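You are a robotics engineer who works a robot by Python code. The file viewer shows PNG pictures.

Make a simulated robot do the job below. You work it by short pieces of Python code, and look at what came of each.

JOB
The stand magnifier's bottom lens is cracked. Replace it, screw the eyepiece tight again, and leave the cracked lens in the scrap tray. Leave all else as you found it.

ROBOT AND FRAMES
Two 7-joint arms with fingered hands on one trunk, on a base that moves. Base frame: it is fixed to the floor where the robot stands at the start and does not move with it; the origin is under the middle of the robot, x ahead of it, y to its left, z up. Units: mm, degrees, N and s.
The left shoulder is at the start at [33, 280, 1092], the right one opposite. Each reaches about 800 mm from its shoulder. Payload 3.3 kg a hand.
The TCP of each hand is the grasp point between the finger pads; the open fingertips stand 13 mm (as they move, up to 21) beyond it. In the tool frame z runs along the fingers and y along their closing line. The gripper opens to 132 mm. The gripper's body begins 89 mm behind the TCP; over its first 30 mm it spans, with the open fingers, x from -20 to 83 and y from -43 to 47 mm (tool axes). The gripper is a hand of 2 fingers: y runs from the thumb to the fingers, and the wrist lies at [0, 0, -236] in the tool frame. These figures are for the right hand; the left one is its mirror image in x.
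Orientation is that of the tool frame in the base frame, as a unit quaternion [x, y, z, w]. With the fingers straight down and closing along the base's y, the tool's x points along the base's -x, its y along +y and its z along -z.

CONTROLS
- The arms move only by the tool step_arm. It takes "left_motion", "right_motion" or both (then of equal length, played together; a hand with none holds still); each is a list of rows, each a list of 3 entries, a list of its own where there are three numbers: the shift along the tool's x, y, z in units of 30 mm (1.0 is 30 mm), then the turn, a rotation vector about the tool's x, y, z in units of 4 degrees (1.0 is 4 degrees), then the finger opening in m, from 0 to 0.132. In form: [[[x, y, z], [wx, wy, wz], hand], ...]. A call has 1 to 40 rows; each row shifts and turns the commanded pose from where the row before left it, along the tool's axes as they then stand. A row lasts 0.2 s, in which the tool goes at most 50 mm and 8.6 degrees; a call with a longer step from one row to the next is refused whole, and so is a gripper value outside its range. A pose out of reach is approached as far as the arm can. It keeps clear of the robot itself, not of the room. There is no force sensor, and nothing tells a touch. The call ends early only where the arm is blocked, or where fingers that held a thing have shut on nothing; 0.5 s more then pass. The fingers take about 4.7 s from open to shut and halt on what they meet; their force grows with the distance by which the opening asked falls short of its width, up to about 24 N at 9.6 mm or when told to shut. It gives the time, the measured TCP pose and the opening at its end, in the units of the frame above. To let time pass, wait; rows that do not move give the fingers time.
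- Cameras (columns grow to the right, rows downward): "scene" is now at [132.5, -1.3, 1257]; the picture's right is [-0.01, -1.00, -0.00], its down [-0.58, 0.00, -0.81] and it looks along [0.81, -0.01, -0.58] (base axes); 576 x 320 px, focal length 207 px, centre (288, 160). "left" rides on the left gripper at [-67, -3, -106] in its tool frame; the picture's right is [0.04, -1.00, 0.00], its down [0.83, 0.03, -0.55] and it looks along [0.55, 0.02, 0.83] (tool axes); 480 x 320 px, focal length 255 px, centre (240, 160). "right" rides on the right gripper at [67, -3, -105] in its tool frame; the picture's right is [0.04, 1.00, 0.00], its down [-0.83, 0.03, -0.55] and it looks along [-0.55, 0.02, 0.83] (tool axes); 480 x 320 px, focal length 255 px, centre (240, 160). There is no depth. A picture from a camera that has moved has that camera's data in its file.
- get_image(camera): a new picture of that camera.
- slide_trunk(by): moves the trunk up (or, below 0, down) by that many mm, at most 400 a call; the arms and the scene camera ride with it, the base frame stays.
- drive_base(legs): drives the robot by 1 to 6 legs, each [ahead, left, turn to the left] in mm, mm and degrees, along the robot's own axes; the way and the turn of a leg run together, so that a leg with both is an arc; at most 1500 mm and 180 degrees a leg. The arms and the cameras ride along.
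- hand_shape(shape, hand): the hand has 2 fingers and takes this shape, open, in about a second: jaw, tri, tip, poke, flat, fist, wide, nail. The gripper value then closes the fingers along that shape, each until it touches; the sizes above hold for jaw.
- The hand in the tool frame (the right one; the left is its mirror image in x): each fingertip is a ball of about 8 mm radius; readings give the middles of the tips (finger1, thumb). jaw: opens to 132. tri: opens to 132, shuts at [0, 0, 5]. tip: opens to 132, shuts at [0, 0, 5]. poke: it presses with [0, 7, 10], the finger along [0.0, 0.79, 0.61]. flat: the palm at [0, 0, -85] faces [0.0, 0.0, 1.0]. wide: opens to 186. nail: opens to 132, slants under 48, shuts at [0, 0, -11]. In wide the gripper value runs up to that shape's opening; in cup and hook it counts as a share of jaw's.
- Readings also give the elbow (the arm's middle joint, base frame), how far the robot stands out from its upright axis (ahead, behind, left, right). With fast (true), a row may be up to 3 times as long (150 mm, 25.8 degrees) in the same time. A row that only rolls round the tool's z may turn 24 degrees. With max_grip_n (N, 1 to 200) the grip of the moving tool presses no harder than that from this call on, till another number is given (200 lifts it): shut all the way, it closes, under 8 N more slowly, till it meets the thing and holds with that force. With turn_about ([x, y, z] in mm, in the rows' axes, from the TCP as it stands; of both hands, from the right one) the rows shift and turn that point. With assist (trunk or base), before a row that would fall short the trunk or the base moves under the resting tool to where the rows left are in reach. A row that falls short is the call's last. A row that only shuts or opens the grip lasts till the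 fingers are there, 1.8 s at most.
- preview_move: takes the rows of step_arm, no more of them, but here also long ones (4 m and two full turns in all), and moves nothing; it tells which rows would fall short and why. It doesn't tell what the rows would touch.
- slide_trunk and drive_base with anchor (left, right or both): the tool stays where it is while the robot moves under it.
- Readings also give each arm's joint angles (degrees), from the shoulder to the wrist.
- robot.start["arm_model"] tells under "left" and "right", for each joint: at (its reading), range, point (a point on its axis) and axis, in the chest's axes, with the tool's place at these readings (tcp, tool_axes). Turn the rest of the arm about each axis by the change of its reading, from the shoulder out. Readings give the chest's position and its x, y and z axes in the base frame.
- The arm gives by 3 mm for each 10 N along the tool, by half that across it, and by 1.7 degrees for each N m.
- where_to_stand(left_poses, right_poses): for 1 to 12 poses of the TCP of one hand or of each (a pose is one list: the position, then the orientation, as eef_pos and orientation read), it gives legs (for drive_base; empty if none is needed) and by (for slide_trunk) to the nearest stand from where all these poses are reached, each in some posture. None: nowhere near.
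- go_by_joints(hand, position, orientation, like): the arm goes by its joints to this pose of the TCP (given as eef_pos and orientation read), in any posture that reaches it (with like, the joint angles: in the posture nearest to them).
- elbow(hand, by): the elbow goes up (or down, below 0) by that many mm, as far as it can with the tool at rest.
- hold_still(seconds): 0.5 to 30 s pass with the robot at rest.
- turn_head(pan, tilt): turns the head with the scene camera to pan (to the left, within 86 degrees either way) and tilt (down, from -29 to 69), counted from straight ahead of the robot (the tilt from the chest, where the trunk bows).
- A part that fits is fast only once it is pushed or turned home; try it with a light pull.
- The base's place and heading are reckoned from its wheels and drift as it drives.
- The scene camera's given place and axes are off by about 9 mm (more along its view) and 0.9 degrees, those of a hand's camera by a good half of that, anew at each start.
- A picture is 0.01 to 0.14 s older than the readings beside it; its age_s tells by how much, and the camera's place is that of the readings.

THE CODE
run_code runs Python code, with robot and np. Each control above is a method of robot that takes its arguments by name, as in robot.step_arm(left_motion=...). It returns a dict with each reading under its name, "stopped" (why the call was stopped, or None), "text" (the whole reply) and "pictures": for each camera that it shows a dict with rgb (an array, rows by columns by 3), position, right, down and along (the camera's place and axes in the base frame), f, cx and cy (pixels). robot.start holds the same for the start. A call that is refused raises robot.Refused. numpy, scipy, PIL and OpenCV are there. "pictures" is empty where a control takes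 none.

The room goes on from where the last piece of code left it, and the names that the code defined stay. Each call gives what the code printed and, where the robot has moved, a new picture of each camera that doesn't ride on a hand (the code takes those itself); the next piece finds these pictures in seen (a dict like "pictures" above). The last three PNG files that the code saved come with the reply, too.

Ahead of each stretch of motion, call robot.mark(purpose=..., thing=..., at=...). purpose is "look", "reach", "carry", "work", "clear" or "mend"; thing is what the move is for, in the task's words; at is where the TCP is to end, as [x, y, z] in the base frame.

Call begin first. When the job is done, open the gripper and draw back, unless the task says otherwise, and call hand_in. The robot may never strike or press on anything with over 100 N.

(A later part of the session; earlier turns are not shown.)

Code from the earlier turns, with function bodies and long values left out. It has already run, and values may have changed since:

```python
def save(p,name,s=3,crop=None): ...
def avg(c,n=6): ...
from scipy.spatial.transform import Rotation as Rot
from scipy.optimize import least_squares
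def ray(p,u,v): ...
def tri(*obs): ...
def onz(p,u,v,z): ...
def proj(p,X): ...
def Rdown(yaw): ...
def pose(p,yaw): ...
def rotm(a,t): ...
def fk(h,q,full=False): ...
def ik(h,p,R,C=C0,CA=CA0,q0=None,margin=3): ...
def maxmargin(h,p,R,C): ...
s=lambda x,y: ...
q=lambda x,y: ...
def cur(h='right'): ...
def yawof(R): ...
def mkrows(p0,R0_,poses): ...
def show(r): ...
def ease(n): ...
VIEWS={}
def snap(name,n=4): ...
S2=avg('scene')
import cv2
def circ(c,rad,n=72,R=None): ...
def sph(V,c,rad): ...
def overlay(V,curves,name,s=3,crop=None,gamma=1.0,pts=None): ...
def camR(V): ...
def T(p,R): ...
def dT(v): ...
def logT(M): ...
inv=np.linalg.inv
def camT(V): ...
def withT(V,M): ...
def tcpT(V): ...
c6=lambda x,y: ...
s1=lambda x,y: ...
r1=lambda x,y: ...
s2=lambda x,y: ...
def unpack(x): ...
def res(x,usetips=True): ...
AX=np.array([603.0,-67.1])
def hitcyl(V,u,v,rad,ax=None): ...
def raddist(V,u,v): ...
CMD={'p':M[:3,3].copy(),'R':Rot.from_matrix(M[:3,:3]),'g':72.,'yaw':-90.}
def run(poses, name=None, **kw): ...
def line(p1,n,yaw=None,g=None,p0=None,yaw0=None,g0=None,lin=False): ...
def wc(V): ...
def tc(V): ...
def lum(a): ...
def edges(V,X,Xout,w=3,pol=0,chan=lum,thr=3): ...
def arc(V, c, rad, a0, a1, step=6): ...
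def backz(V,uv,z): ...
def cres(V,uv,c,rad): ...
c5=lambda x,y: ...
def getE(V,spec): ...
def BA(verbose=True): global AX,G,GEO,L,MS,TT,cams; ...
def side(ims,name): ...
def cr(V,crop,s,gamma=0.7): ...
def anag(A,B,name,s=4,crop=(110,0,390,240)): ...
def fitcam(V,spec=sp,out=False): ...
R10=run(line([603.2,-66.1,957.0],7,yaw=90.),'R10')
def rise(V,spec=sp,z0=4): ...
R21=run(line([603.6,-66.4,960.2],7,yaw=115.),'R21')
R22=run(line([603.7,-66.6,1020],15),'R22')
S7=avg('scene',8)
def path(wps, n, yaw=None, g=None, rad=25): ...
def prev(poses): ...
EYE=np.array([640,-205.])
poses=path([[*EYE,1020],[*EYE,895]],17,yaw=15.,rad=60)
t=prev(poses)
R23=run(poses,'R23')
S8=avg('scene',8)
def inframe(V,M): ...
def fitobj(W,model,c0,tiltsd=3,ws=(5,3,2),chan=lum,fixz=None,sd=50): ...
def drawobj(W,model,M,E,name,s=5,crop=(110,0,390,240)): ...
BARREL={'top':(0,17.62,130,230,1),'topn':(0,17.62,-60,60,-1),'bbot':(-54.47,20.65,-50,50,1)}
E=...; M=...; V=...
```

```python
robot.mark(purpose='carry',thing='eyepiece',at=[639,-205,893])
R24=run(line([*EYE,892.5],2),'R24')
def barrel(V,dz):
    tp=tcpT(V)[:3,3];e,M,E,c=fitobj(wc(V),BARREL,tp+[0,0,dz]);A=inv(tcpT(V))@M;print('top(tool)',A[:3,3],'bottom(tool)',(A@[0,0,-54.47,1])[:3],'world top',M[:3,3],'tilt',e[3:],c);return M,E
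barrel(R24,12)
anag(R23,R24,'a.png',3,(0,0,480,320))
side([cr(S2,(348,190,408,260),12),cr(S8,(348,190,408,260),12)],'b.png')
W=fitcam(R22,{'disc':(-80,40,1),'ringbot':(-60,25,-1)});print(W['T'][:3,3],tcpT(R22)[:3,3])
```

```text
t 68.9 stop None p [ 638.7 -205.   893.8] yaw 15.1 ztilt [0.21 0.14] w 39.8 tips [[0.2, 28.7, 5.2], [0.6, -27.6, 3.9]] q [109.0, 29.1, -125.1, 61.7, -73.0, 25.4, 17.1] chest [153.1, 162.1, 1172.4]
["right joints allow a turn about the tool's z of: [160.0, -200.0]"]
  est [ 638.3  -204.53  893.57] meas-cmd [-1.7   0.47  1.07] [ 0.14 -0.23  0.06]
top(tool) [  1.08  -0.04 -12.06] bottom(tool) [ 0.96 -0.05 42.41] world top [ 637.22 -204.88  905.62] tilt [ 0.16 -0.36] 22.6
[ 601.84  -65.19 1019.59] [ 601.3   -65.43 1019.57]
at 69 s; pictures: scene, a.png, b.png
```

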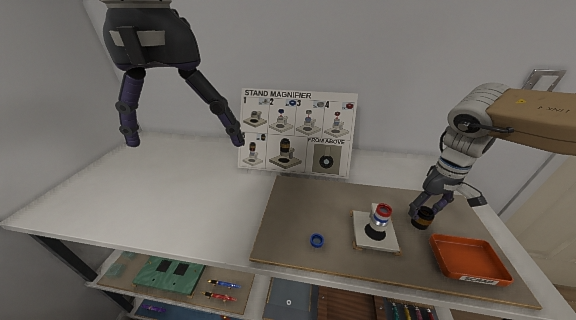

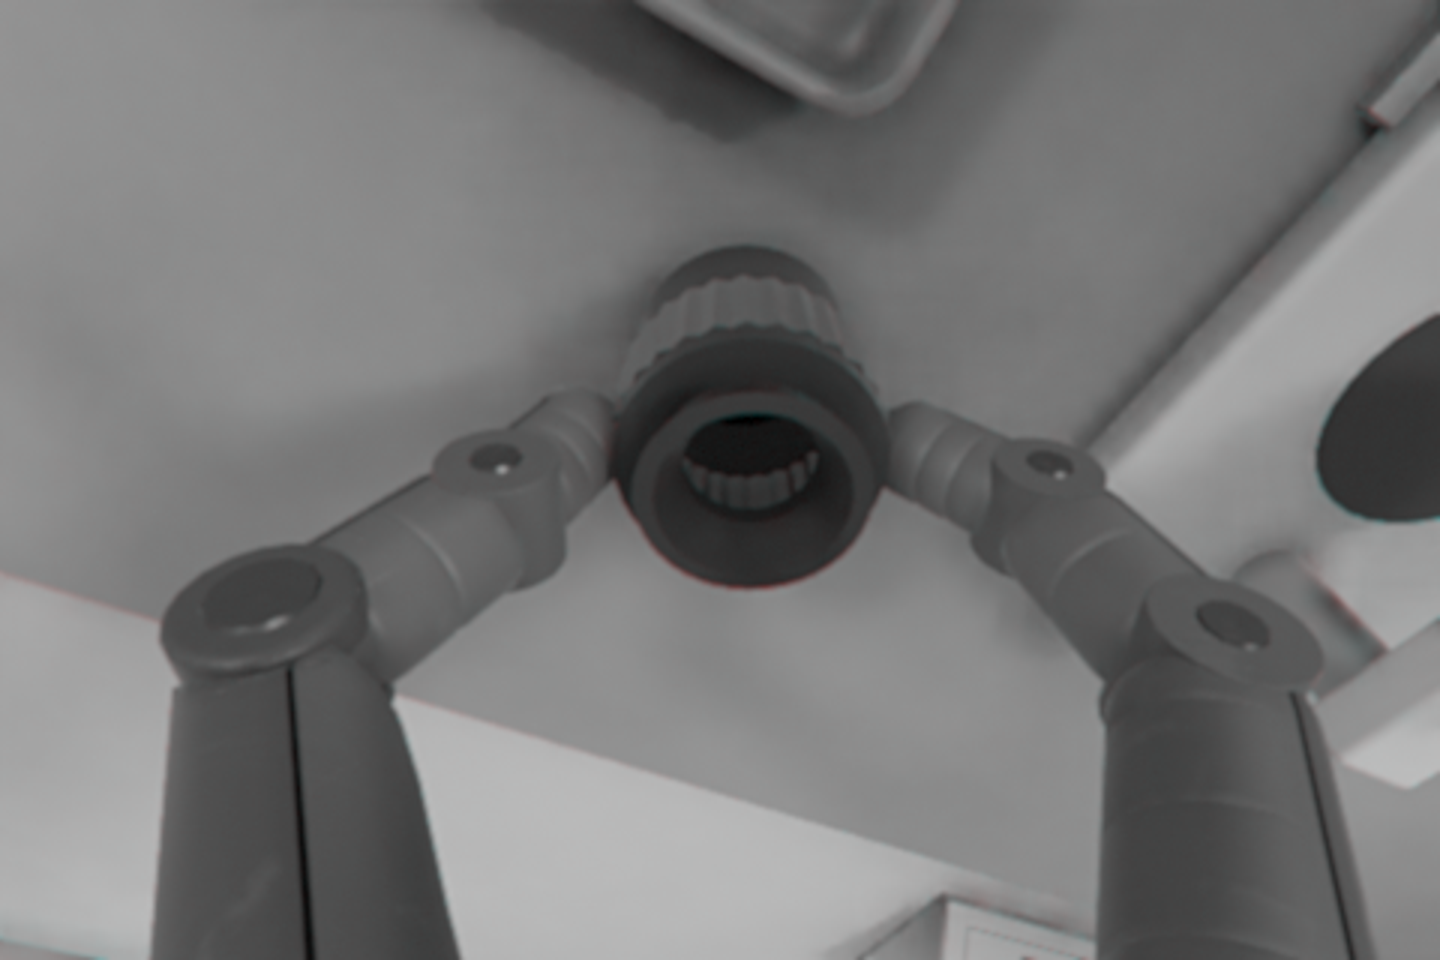

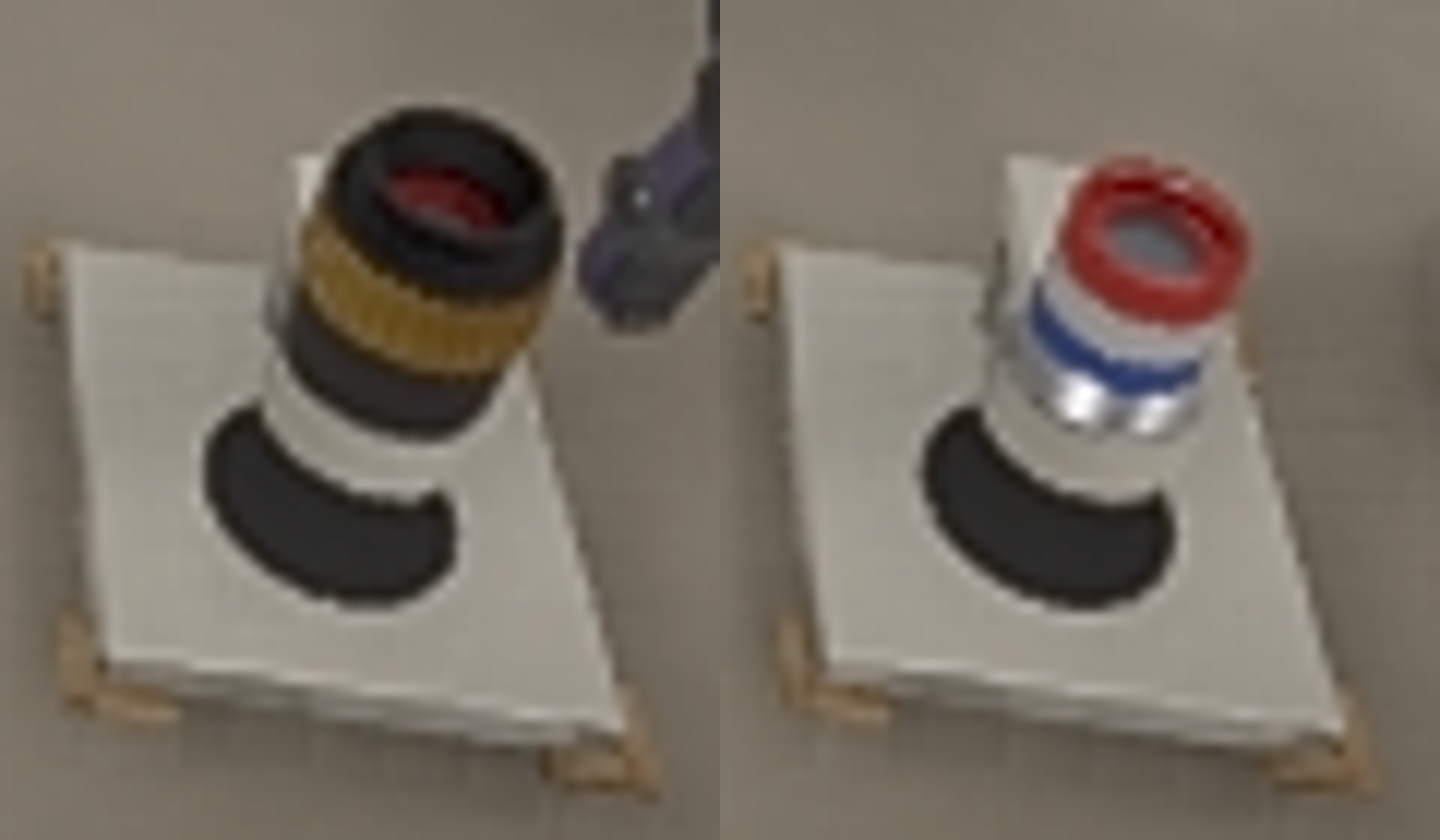

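```python
robot.mark(purpose='clear',thing='eyepiece',at=[639,-205,930])
R25=run([([*EYE,893.5],15.,56)]+line([*EYE,935],3,p0=[*EYE,893.5],g0=56),'R25')
M,E=barrel(R25,-29)
robot.mark(purpose='reach',thing='red top lens and spacer',at=[603,-66,985])
R26=run(path([[*EYE,1000],[604.2,-66.6,1000],[604.2,-66.6,984]],11,yaw=-10.,g=48,rad=40),'R26')
side([cr(R25,(150,0,350,200),3),cr(R26,(170,30,330,190),6)],'a.png')
```

```text
t 70.7 stop None p [ 638.8 -205.   935.3] yaw 15.1 ztilt [0.23 0.03] w 56.8 tips [[0.1, 36.0, 4.7], [-0.5, -36.7, 4.3]] q [113.9, 28.1, -125.4, 60.5, -77.8, 28.6, 14.8] chest [153.7, 162.7, 1174.0]
["right joints allow a turn about the tool's z of: [160.0, -200.0]"]
  est [ 639.09 -204.91  934.94] meas-cmd [-0.91  0.09 -0.06] [ 0.06 -0.27  0.13]
top(tool) [ 1.29  0.13 27.89] bottom(tool) [ 1.29  0.25 82.36] world top [ 637.94 -205.09  907.05] tilt [ 0.18 -0.24] 3.2
t 73.3 stop None p [601.7 -64.  983.3] yaw -10.1 ztilt [ 0.22 -0.13] w 48.6 tips [[-0.4, 32.1, 5.2], [0.1, -32.7, 4.8]] q [125.4, 17.2, -124.6, 82.0, -71.3, 34.2, 71.1] chest [153.8, 163.0, 1173.8]
["right joints allow a turn about the tool's z of: [100.0, -250.0]"]
  est [601.53 -64.15 983.62] meas-cmd [-2.67  2.45 -0.38] [-0.18 -0.29 -0.01]
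at 73 s; pictures: scene, a.png
```

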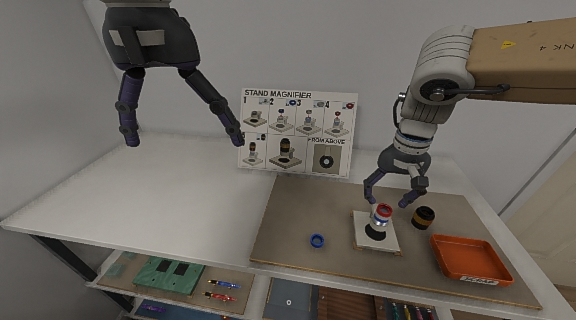

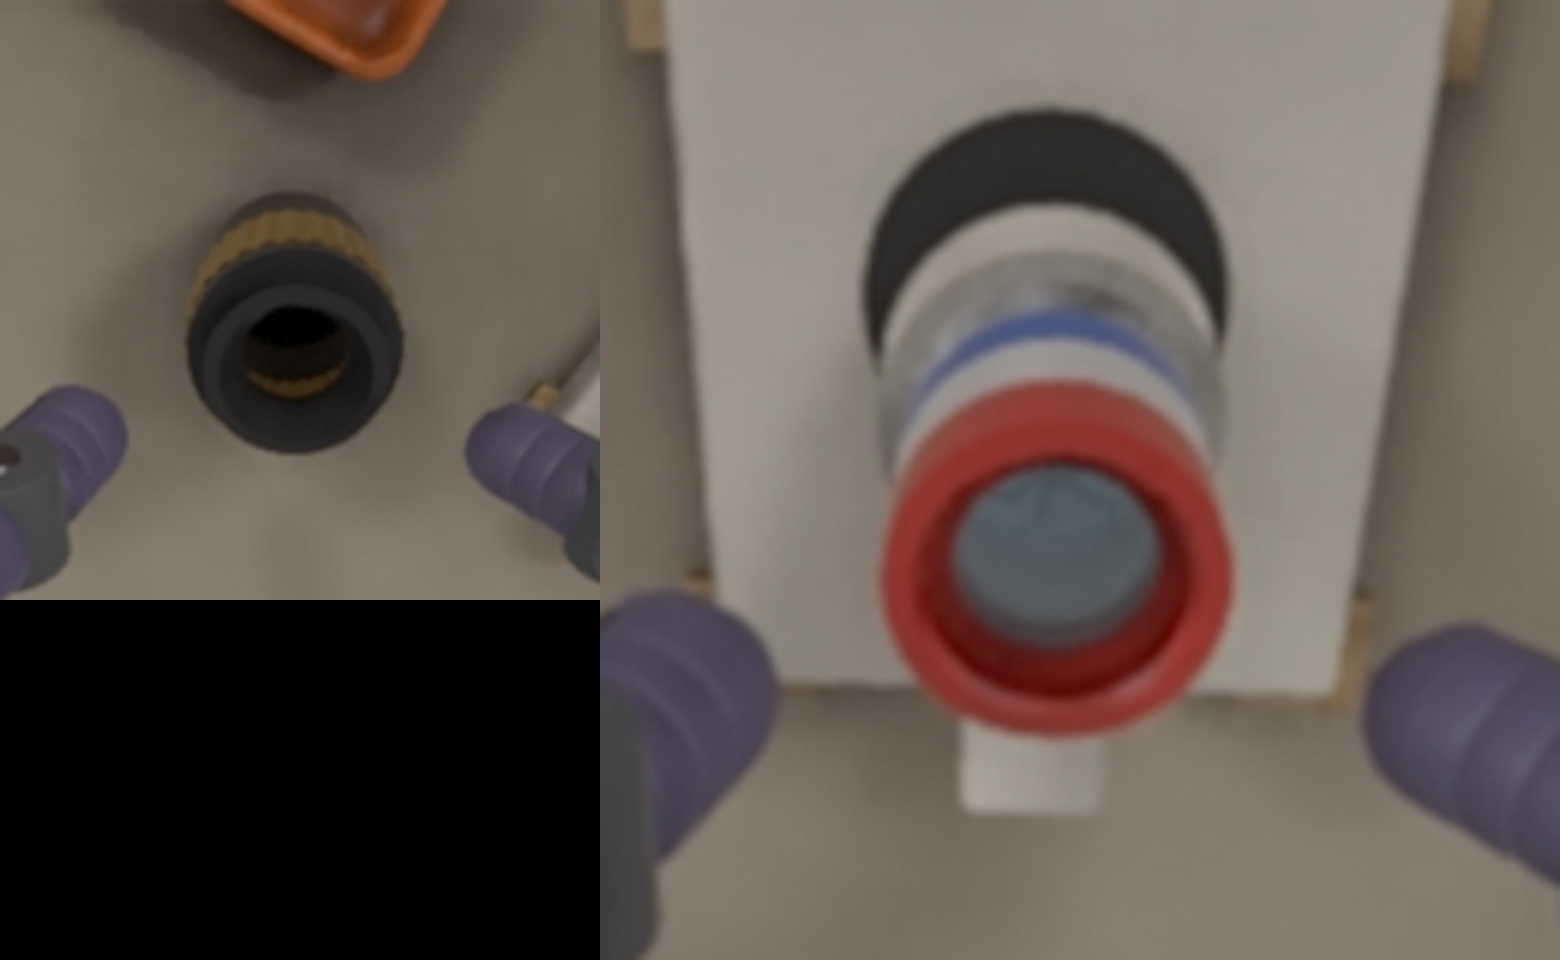

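```python
red=lambda a:a[...,0].astype(float)-a[...,1]
blue=lambda a:a[...,2].astype(float)-a[...,0]
grn=lambda a:a[...,1].astype(float)
rch=lambda a:a[...,0].astype(float)
W26=fitcam(R26);print(W26['T'][:3,3])
W22=fitcam(R22,{'disc':(-80,40,1),'ringbot':(-60,25,-1)})
def fitzr(W,z,r_,a0,a1,pol,chan,fixr=False,w=3,c=None):
    c=AX if c is None else c
    for it in range(3):
        e=edges(W,*arc(W,[*c,z],r_,a0,a1,4),pol=pol,w=w,chan=chan,thr=1.5)
        r0=r_;z,r_=least_squares(lambda a:np.r_[cres(W,e,[*c,a[0]],a[1])/.4,(a[1]-r0)*(100 if fixr else 0)],[z,r_],loss='soft_l1').x
    return np.array([z,r_]),e
a,e1=fitzr(W26,960,16.5,80,280,1,grn,w=5);print('red top',a);RR=a[1];ZT=a[0]
cc=lambda x,y:(170+(x-600)/6,30+y/6)
for k,uv,r_ in[('red bot',cc(1055,380),RR),('sp bot',cc(1053,338),RR),('blue vis bot',cc(1052,310),RR),('ring top',cc(1050,250),20.7)]:print(k,hitcyl(W26,*uv,r_))
cc2=lambda x,y:(130+x/4,y/4)
for k,uv,r_ in[('red bot',cc2(468,298),RR),('sp bot',cc2(466,277),RR),('blue vis bot',cc2(466,261),RR)]:print(k,hitcyl(W22,*uv,r_))
WS=withT(S8,camT(S8)@MS);cc3=lambda x,y:(348+(x-720)/12,190+y/12)
for k,uv,r_ in[('red bot',cc3(1140,317),RR),('sp bot',cc3(1122,358),RR),('blue vis bot',cc3(1110,386),RR),('ring top',cc3(1095,432),20.7),('ringbot',cc3(1070,492),20.7)]:print(k,hitcyl(WS,*uv,r_))
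b,e2=fitzr(W26,ZT,13,-180,176,1,rch,w=3);print('inner',b)
overlay(W26,[circ([*AX,ZT],RR),circ([*AX,b[0]],b[1])],'a.png',12,(205,55,290,160),0.7,np.vstack([e1,e2]))
side([cr(R10,(235,200,285,250),12),cr(R21,(174,192,224,242),12),cr(R22,(180,160,230,210),12)],'b.png')
```

```text
[602.21 -64.96 983.56]
red top [955.82  16.71]
red bot [586.22 -64.3  944.96]
sp bot [586.22 -64.29 932.76]
blue vis bot [586.22 -64.24 923.64]
ring top [582.26 -63.83 915.35]
red bot [610.31 -81.18 950.18]
sp bot [610.38 -81.15 937.05]
blue vis bot [610.18 -81.25 925.84]
red bot [587.31 -60.   947.3 ]
sp bot [587.42 -59.75 934.76]
blue vis bot [587.48 -59.61 925.99]
ring top [583.91 -57.81 916.12]
ringbot [583.99 -57.64 896.32]
inner [954.34  13.06]
at 73 s; pictures: a.png, b.png
```

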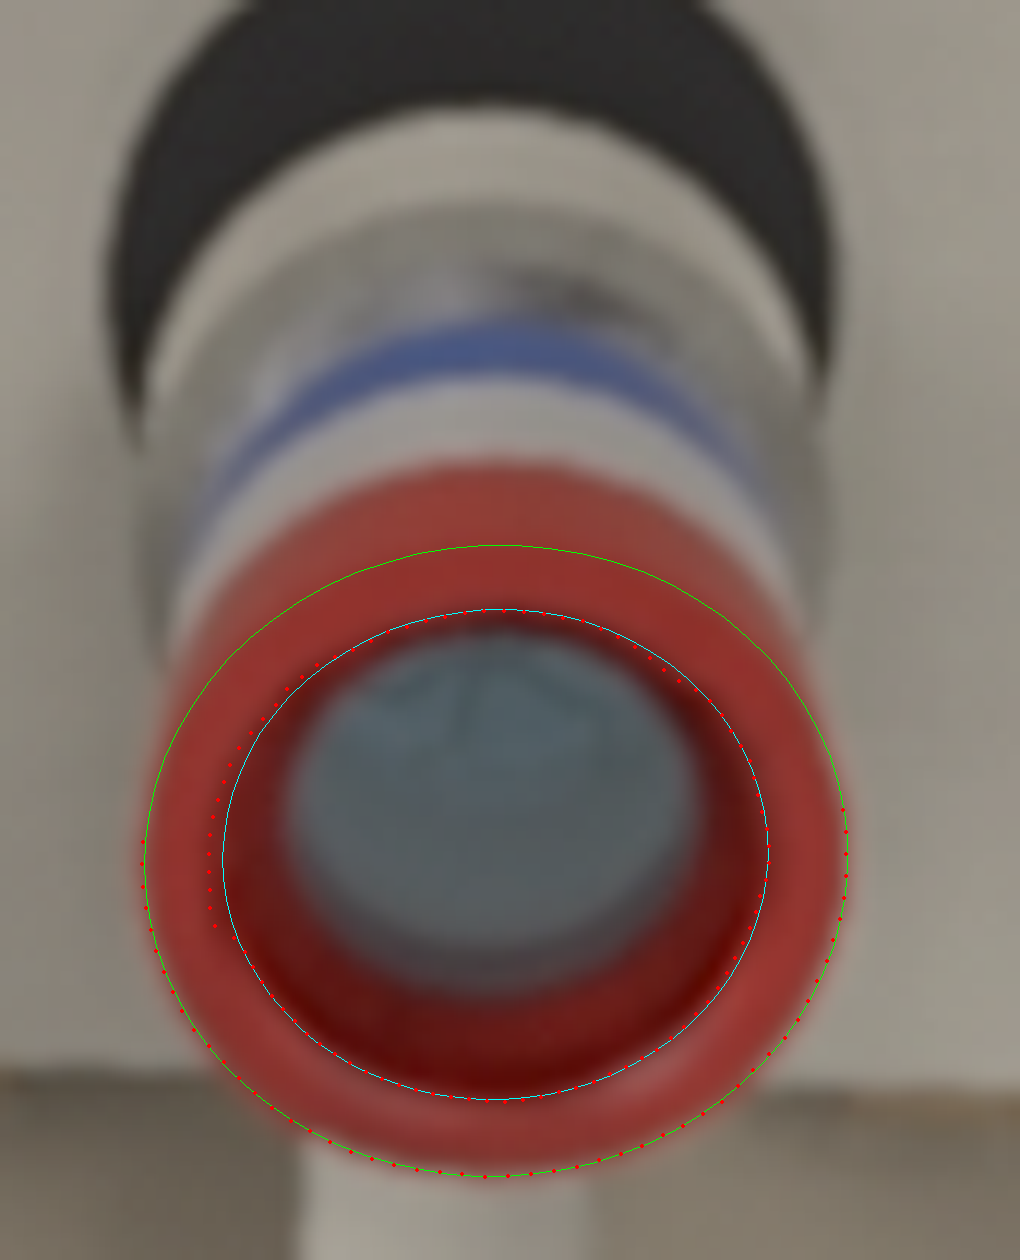

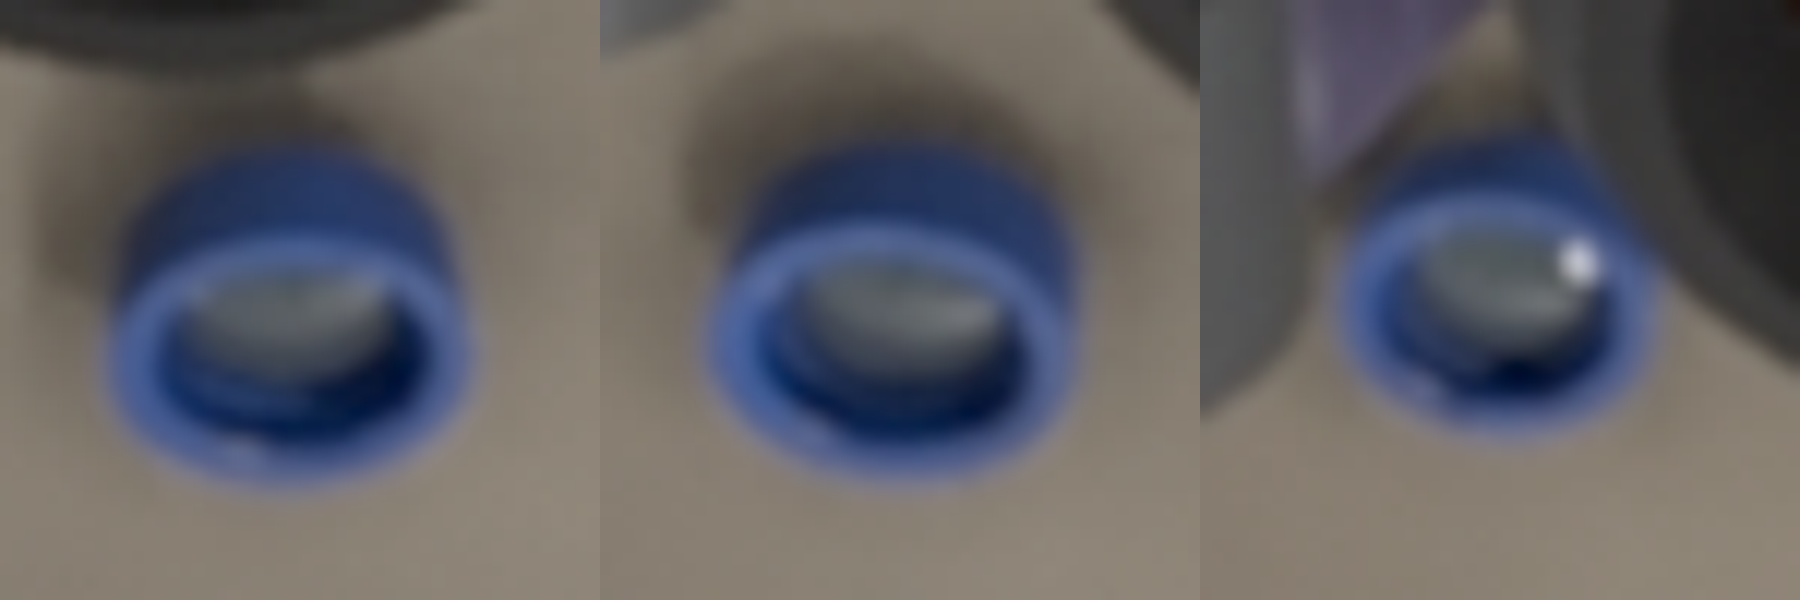

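```python
robot.mark(purpose='reach',thing='spacer with the red lens on it',at=[602.8,-66.3,946])
R27=run(line([604.5,-67.4,946.3],6,g=44),'R27');W=fitcam(R27);print(W['T'][:3,3])
a,e1=fitzr(W,956,16.7,100,260,1,grn,w=4);print('red top',a)
z1,e2=fitzr(W,946,16.6,-55,55,1,grn,True);z2,e3=fitzr(W,934,16.6,-50,50,-1,rch,True,w=2);z3,e4=fitzr(W,925,16.6,-45,45,1,rch,True,w=2);print(z1,z2,z3)
overlay(W,[circ([*AX,z],16.6) for z in(a[0],z1[0],z2[0],z3[0])]+[sph(W,(W['T']@np.r_[t,1])[:3],8) for t in R27['tips']],'a.png',8,(160,60,340,190),0.7,np.vstack([e1,e2,e3,e4]))
```

```text
t 74.9 stop None p [603.2 -67.2 945.6] yaw -10.2 ztilt [ 0.11 -0.01] w 44.7 tips [[-0.2, 29.9, 4.8], [0.1, -31.2, 4.6]] q [120.5, 18.4, -124.5, 83.1, -68.6, 29.4, 72.5] chest [153.6, 163.2, 1173.8]
["right joints allow a turn about the tool's z of: [100.0, -250.0]"]
  est [602.93 -67.42 945.85] meas-cmd [-1.57 -0.02 -0.45] [-0.06 -0.18 -0.13]
[603.56 -66.72 945.76]
red top [955.5   16.83]
[944.3  16.6] [932.72  16.6 ] [923.84  16.6 ]
at 75 s; pictures: scene, a.png
```

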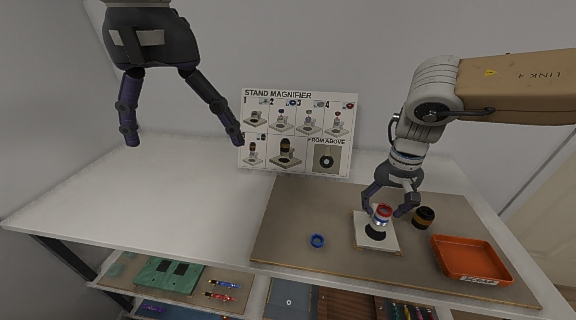

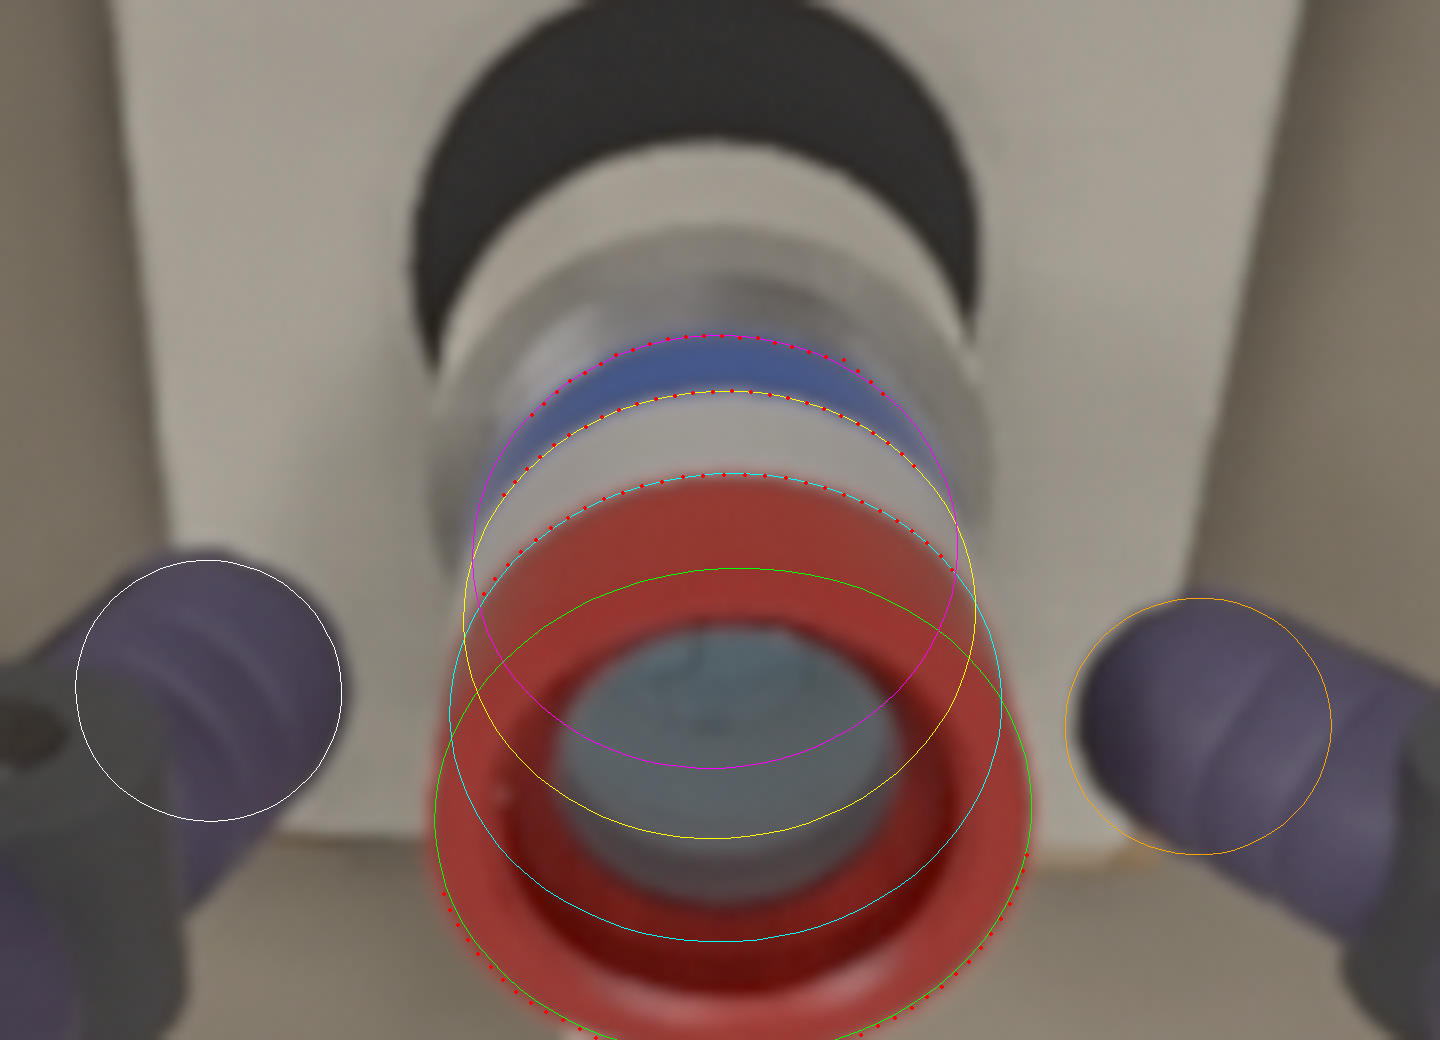

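```python
c=CMD['p']+[-0.6,0.6,-1.5]
R28=run([(c,-10.,41),(c,-10.,24)],'R28',max_grip_n=7);W28=fitcam(R28);print(W28['T'][:3,3])
robot.mark(purpose='carry',thing='spacer with the red lens on it',at=[602.8,-66.3,975])
if R28['w']<36:
    R29=run(line(c+[0,0,4],3),'R29');W=fitcam(R29);print(W['T'][:3,3])
    side([cr(R28,(175,50,325,205),5),cr(R29,(175,50,325,205),5)],'a.png');anag(R28,R29,'b.png',7,(175,50,325,205))
```

```text
t 76.3 stop None p [601.7 -65.9 943.7] yaw -10.1 ztilt [ 0.11 -0.01] w 31.2 tips [[0.4, 23.3, 5.0], [-0.2, -22.4, 4.3]] q [120.3, 18.5, -124.3, 83.5, -68.5, 29.0, 72.8] chest [153.7, 163.2, 1173.8]
["right joints allow a turn about the tool's z of: [100.0, -250.0]"]
  est [602.54 -65.79 944.03] meas-cmd [-1.36  1.01 -0.77] [-0.01 -0.21 -0.04]
[602.84 -66.12 943.8 ]
t 77.1 stop None p [601.6 -65.5 948.8] yaw -10.2 ztilt [ 0.11 -0.01] w 29.8 tips [[0.4, 23.3, 5.0], [-0.3, -23.3, 4.2]] q [120.8, 18.4, -124.2, 83.3, -68.9, 29.6, 72.6] chest [153.7, 163.2, 1173.8]
["right joints allow a turn about the tool's z of: [100.0, -250.0]"]
  est [602.52 -65.63 948.37] meas-cmd [-1.38  1.17 -0.43] [-0.04 -0.2  -0.09]
[603.18 -65.78 948.32]
at 77 s; pictures: scene, a.png, b.png
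```

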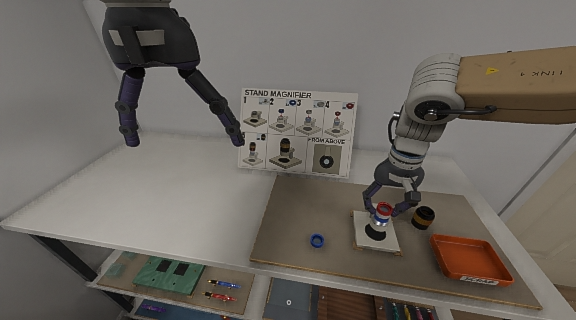

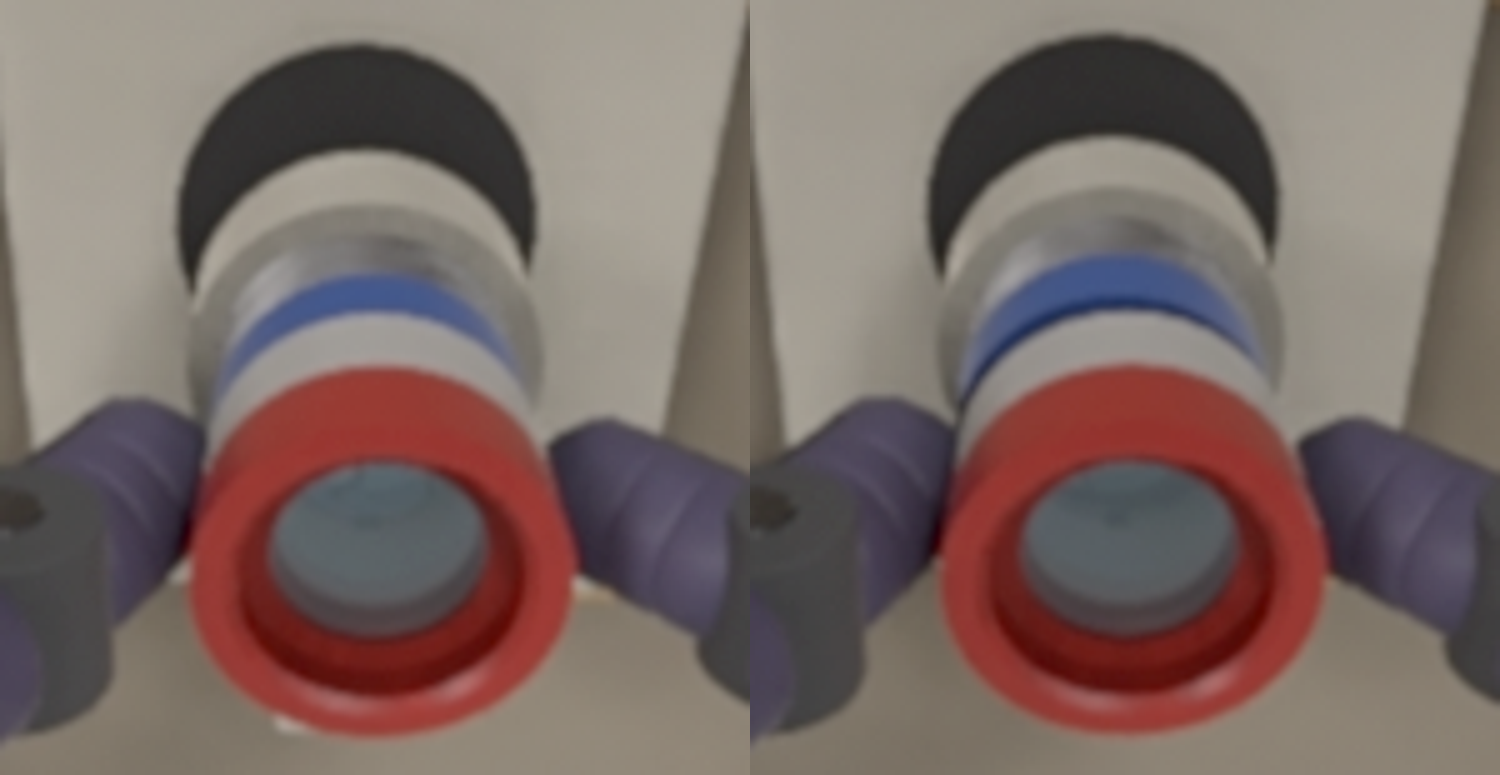

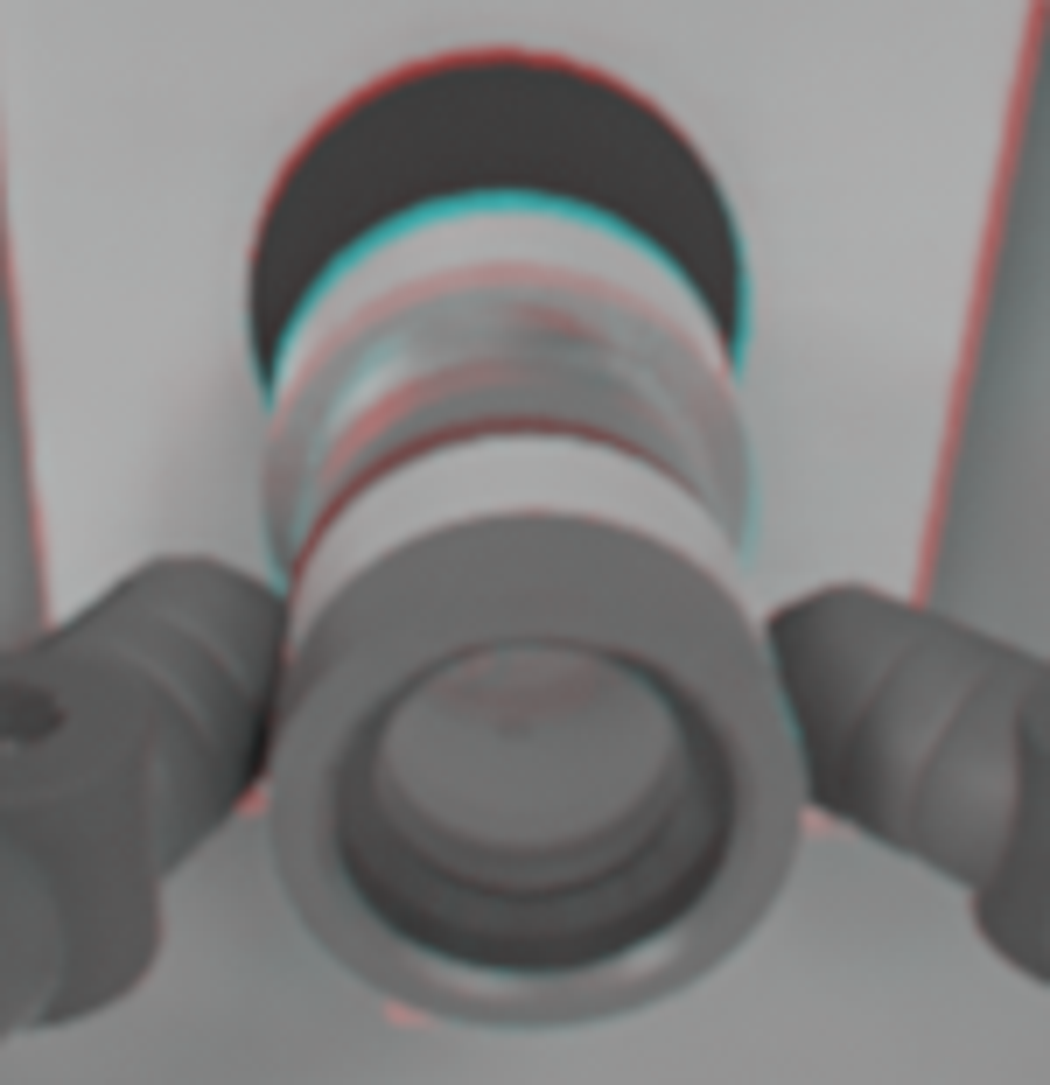

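```python
SP=np.array([526.,-55]);c=CMD['p'].copy()
robot.mark(purpose='carry',thing='spacer with the red lens on it',at=[525,-55,865])
poses=path([[c[0],c[1],975],[*SP,975],[*SP,872]],17,rad=22);t=prev(poses);assert 'every row' in t,t
R30=run(poses,'R30');S9=avg('scene',8)
side([cr(R30,(130,20,370,250),4),cr(S9,(345,195,425,285),8)],'a.png');anag(R29,R30,'b.png',7,(175,50,325,205))
```

```text
t 80.8 stop None p [525.9 -54.5 873. ] yaw -10.2 ztilt [ 0.11 -0.01] w 29.8 tips [[0.4, 23.3, 5.0], [-0.3, -23.3, 4.2]] q [113.6, 25.4, -121.1, 108.1, -63.9, 11.8, 90.5] chest [153.5, 163.1, 1173.9]
["right joints allow a turn about the tool's z of: [80.0, -270.0]"]
  est [525.73 -54.41 872.81] meas-cmd [-0.27  0.59  0.81] [-0.01 -0.15 -0.1 ]
at 81 s; pictures: scene, a.png, b.png
```

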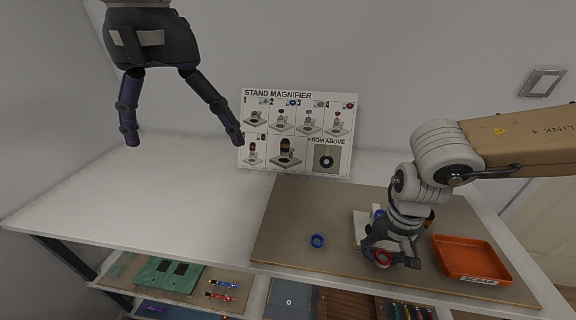

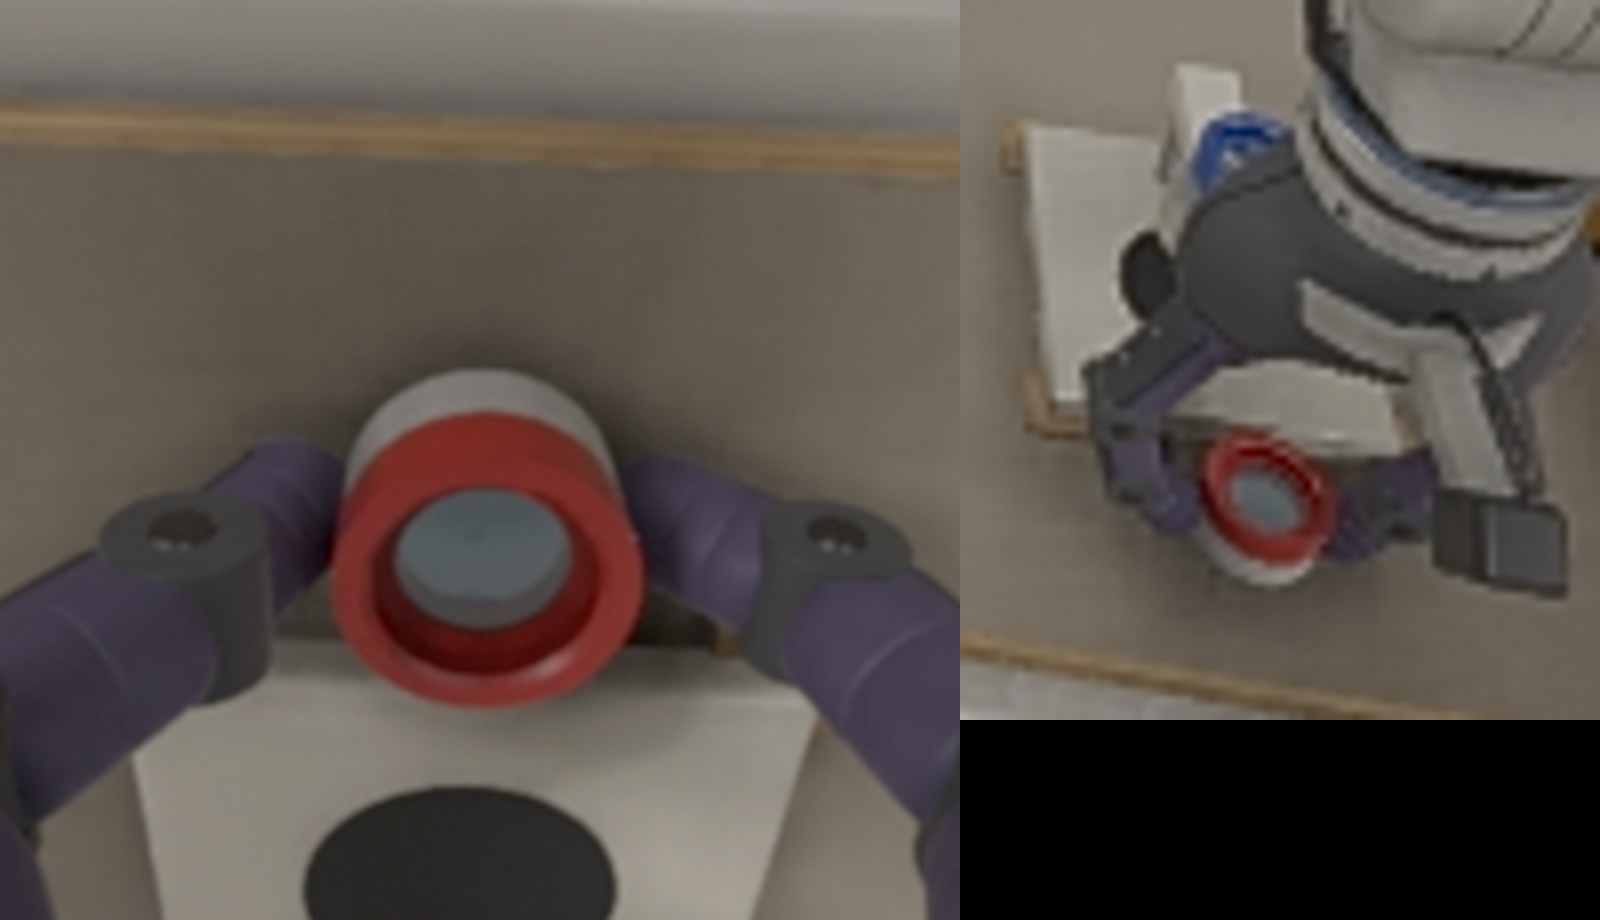

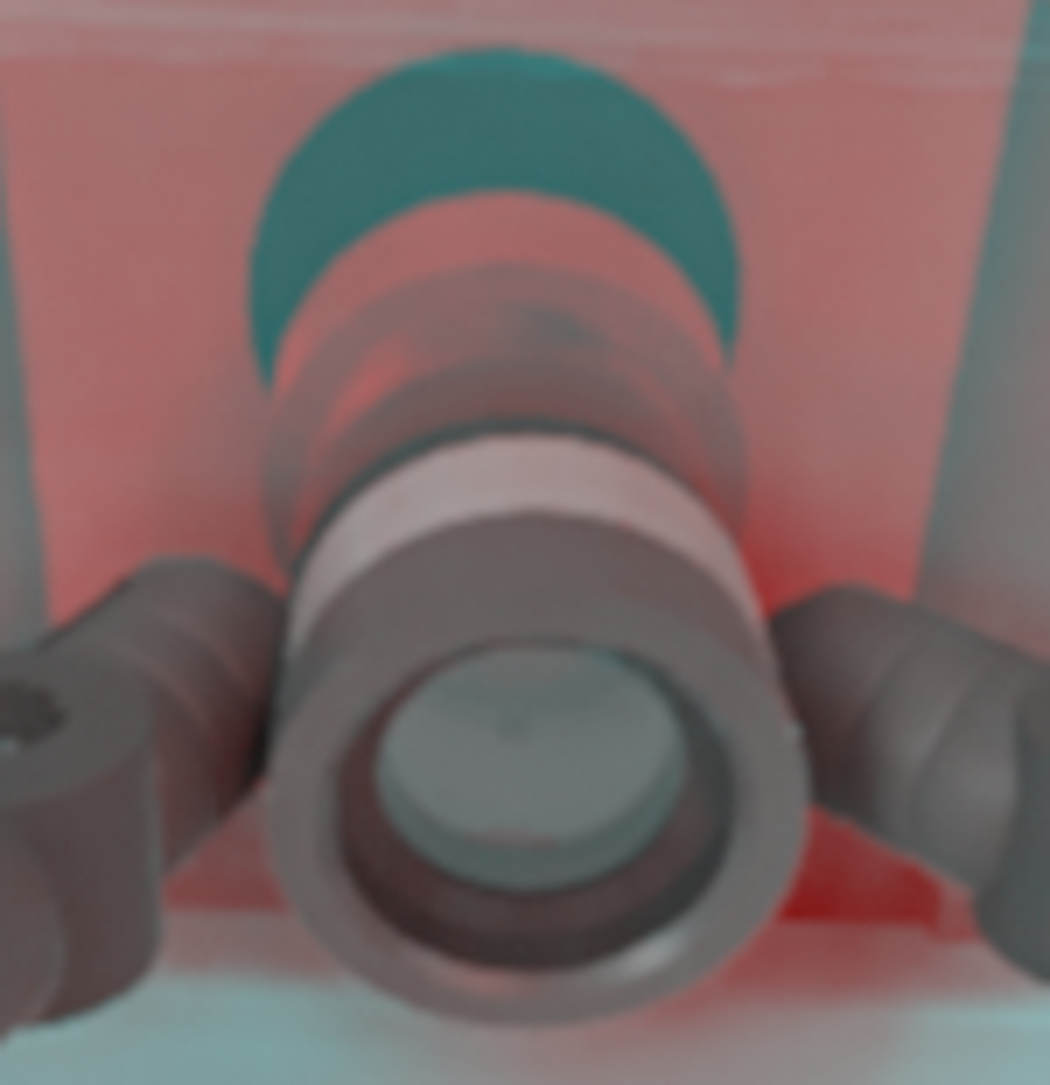

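```python
def shift(A,B,box,chan=lum):
    a=chan(A['rgb']).astype(np.float32);b=chan(B['rgb']).astype(np.float32);x0,y0,x1,y1=box
    Wm=np.array([[1,0,x0],[0,1,y0]],np.float32)
    cc_,Wm=cv2.findTransformECC(a[y0:y1,x0:x1],b,Wm,cv2.MOTION_TRANSLATION,(3,100,1e-6),None,1)
    return np.array([Wm[0,2]-x0,Wm[1,2]-y0])
def discz(V):
    W=fitcam(V,{'disc':(-120,120,1)});return W['T'][:3,3]
print(discz(R30))
prevV=R30;off0=discz(R30)[2]-CMD['p'][2]
for z,n in((866.5,3),(864.7,1),(863.0,1)):
    V=run(line([*SP,z],n));s_=shift(R30,V,(222,125,282,175),grn);d=discz(V);print('inhand',s_,'disc',shift(prevV,V,(200,205,290,240)),d)
    prevV=V
    if abs(s_[1])>0.35 or d[2]-z-off0>1.0: break
R31=V
anag(R30,R31,'b.png',4,(110,20,390,260))
```

```text
[528.47 -54.6  873.45]
t 81.9 stop None p [525.1 -53.7 866.7] yaw -10.2 ztilt [ 0.11 -0.01] w 29.9 tips [[0.4, 23.3, 5.0], [-0.3, -23.3, 4.2]] q [112.6, 25.3, -121.4, 107.8, -63.5, 10.9, 90.2] chest [153.5, 163.1, 1173.9]
["right joints allow a turn about the tool's z of: [80.0, -270.0]"]
  est [524.77 -54.24 866.67] meas-cmd [-1.23  0.76  0.17] [-0.04 -0.2  -0.12]
inhand [-0.02  0.02] disc [0.96 7.32] [528.58 -54.95 867.12]
t 82.2 stop None p [524.6 -54.2 865.1] yaw -10.2 ztilt [ 0.23 -0.02] w 29.7 tips [[-0.8, 22.0, 4.5], [-0.3, -23.3, 4.2]] q [112.5, 25.3, -121.3, 107.9, -63.5, 10.6, 90.4] chest [153.3, 163.1, 1174.0]
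["right joints allow a turn about the tool's z of: [80.0, -270.0]"]
  est [524.92 -54.08 865.83] meas-cmd [-1.08  0.92  1.13] [-0.   -0.31 -0.1 ]
inhand [-0.61  0.14] disc [-0.99  0.62] [528.36 -54.38 866.8 ]
t 82.6 stop None p [524.7 -54.  865. ] yaw -10.2 ztilt [ 0.22 -0.13] w 29.9 tips [[-0.8, 22.0, 4.5], [-0.3, -23.3, 4.2]] q [112.4, 25.2, -121.3, 107.6, -63.5, 10.8, 90.3] chest [151.9, 163.2, 1171.8]
["right joints allow a turn about the tool's z of: [80.0, -270.0]"]
  est [525.02 -53.86 865.75] meas-cmd [-0.98  1.14  2.75] [-0.1  -0.28 -0.11]
inhand [-1.09  0.15] disc [-0.35  0.1 ] [528.41 -54.17 866.7 ]
at 83 s; pictures: scene, b.png
```

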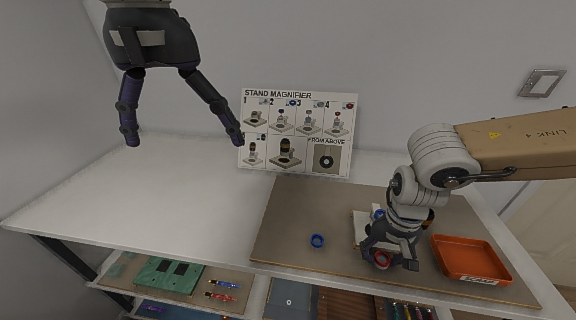

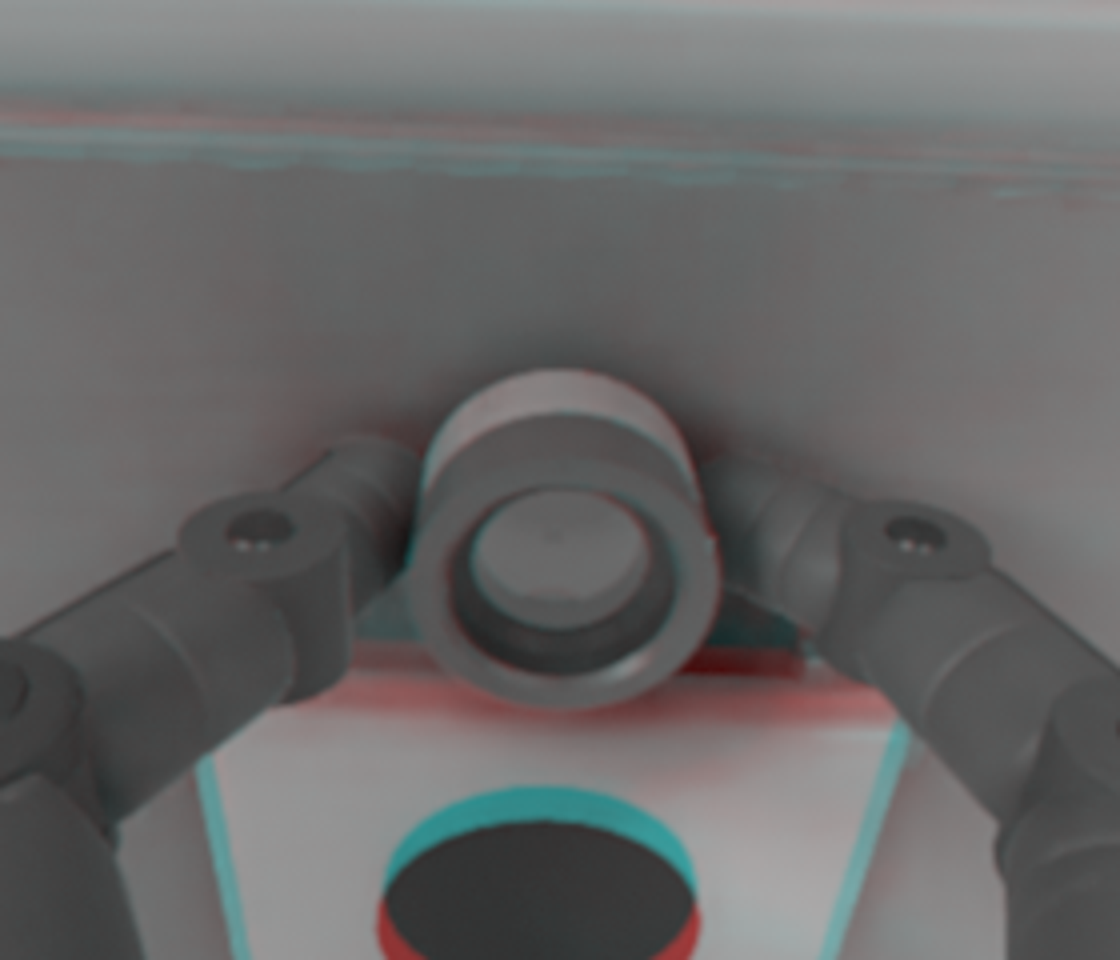

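```python
robot.mark(purpose='clear',thing='spacer with the red lens on it',at=[525,-55,900])
R32=run([([*SP,865.9],-10.,24),([*SP,866.0],-10.,34),([*SP,866.5],-10.,45)],'R32')
print(shift(R30,R32,(222,125,282,175),grn))
PAIR={'top':(0,16.75,95,265,1,grn),'rb':(-11.2,16.6,-55,55,1,grn),'sb':(-22.8,16.6,-50,50,-1,rch)}
def objin(V,model,dz,W=None,**kw):
    Tt=tcpT(V) if W is None else W['T'];W=W or wc(V)
    e,M,E,c=fitobj(W,model,Tt[:3,3]+[0,0,dz],**kw);A=inv(Tt)@M;print('top(tool)',A[:3,3],'world top',M[:3,3],'tilt',e[3:],c);return M,E
for V in(R28,R29,R30,R31):objin(V,PAIR,11.7)
M,E=objin(R32,PAIR,10)
side([cr(R31,(150,50,350,220),4),cr(R32,(150,50,350,220),4)],'a.png');drawobj(wc(R32),PAIR,M,E,'b.png',6,(170,50,330,220))
```

```text
t 83.9 stop None p [526.3 -53.7 866.7] yaw -10.1 ztilt [ 0.11 -0.01] w 43.7 tips [[-0.2, 30.3, 4.1], [0.5, -30.6, 5.2]] q [112.5, 25.2, -121.2, 107.7, -63.6, 10.9, 90.4] chest [153.3, 162.2, 1172.7]
["right joints allow a turn about the tool's z of: [80.0, -270.0]"]
  est [525.88 -52.95 866.75] meas-cmd [-0.12  2.05  0.25] [-0.01 -0.23 -0.04]
[-1.38 -0.67]
top(tool) [  0.14   0.1  -12.43] world top [602.37 -65.67 956.46] tilt [ 0.13 -0.41] 2.4
top(tool) [  0.19   0.3  -12.23] world top [602.34 -65.3  960.6 ] tilt [-0.71 -0.17] 1.5
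top(tool) [  0.18   0.3  -12.11] world top [525.57 -54.08 884.92] tilt [-0.61 -0.61] 16.4
top(tool) [  3.62  -0.75 -19.48] world top [521.22 -53.93 885.21] tilt [ 0.18 -2.69] 80.1
top(tool) [  2.54  -0.53 -16.63] world top [523.22 -53.02 883.37] tilt [-0.56 -1.46] 49.1
at 84 s; pictures: scene, a.png, b.png
```

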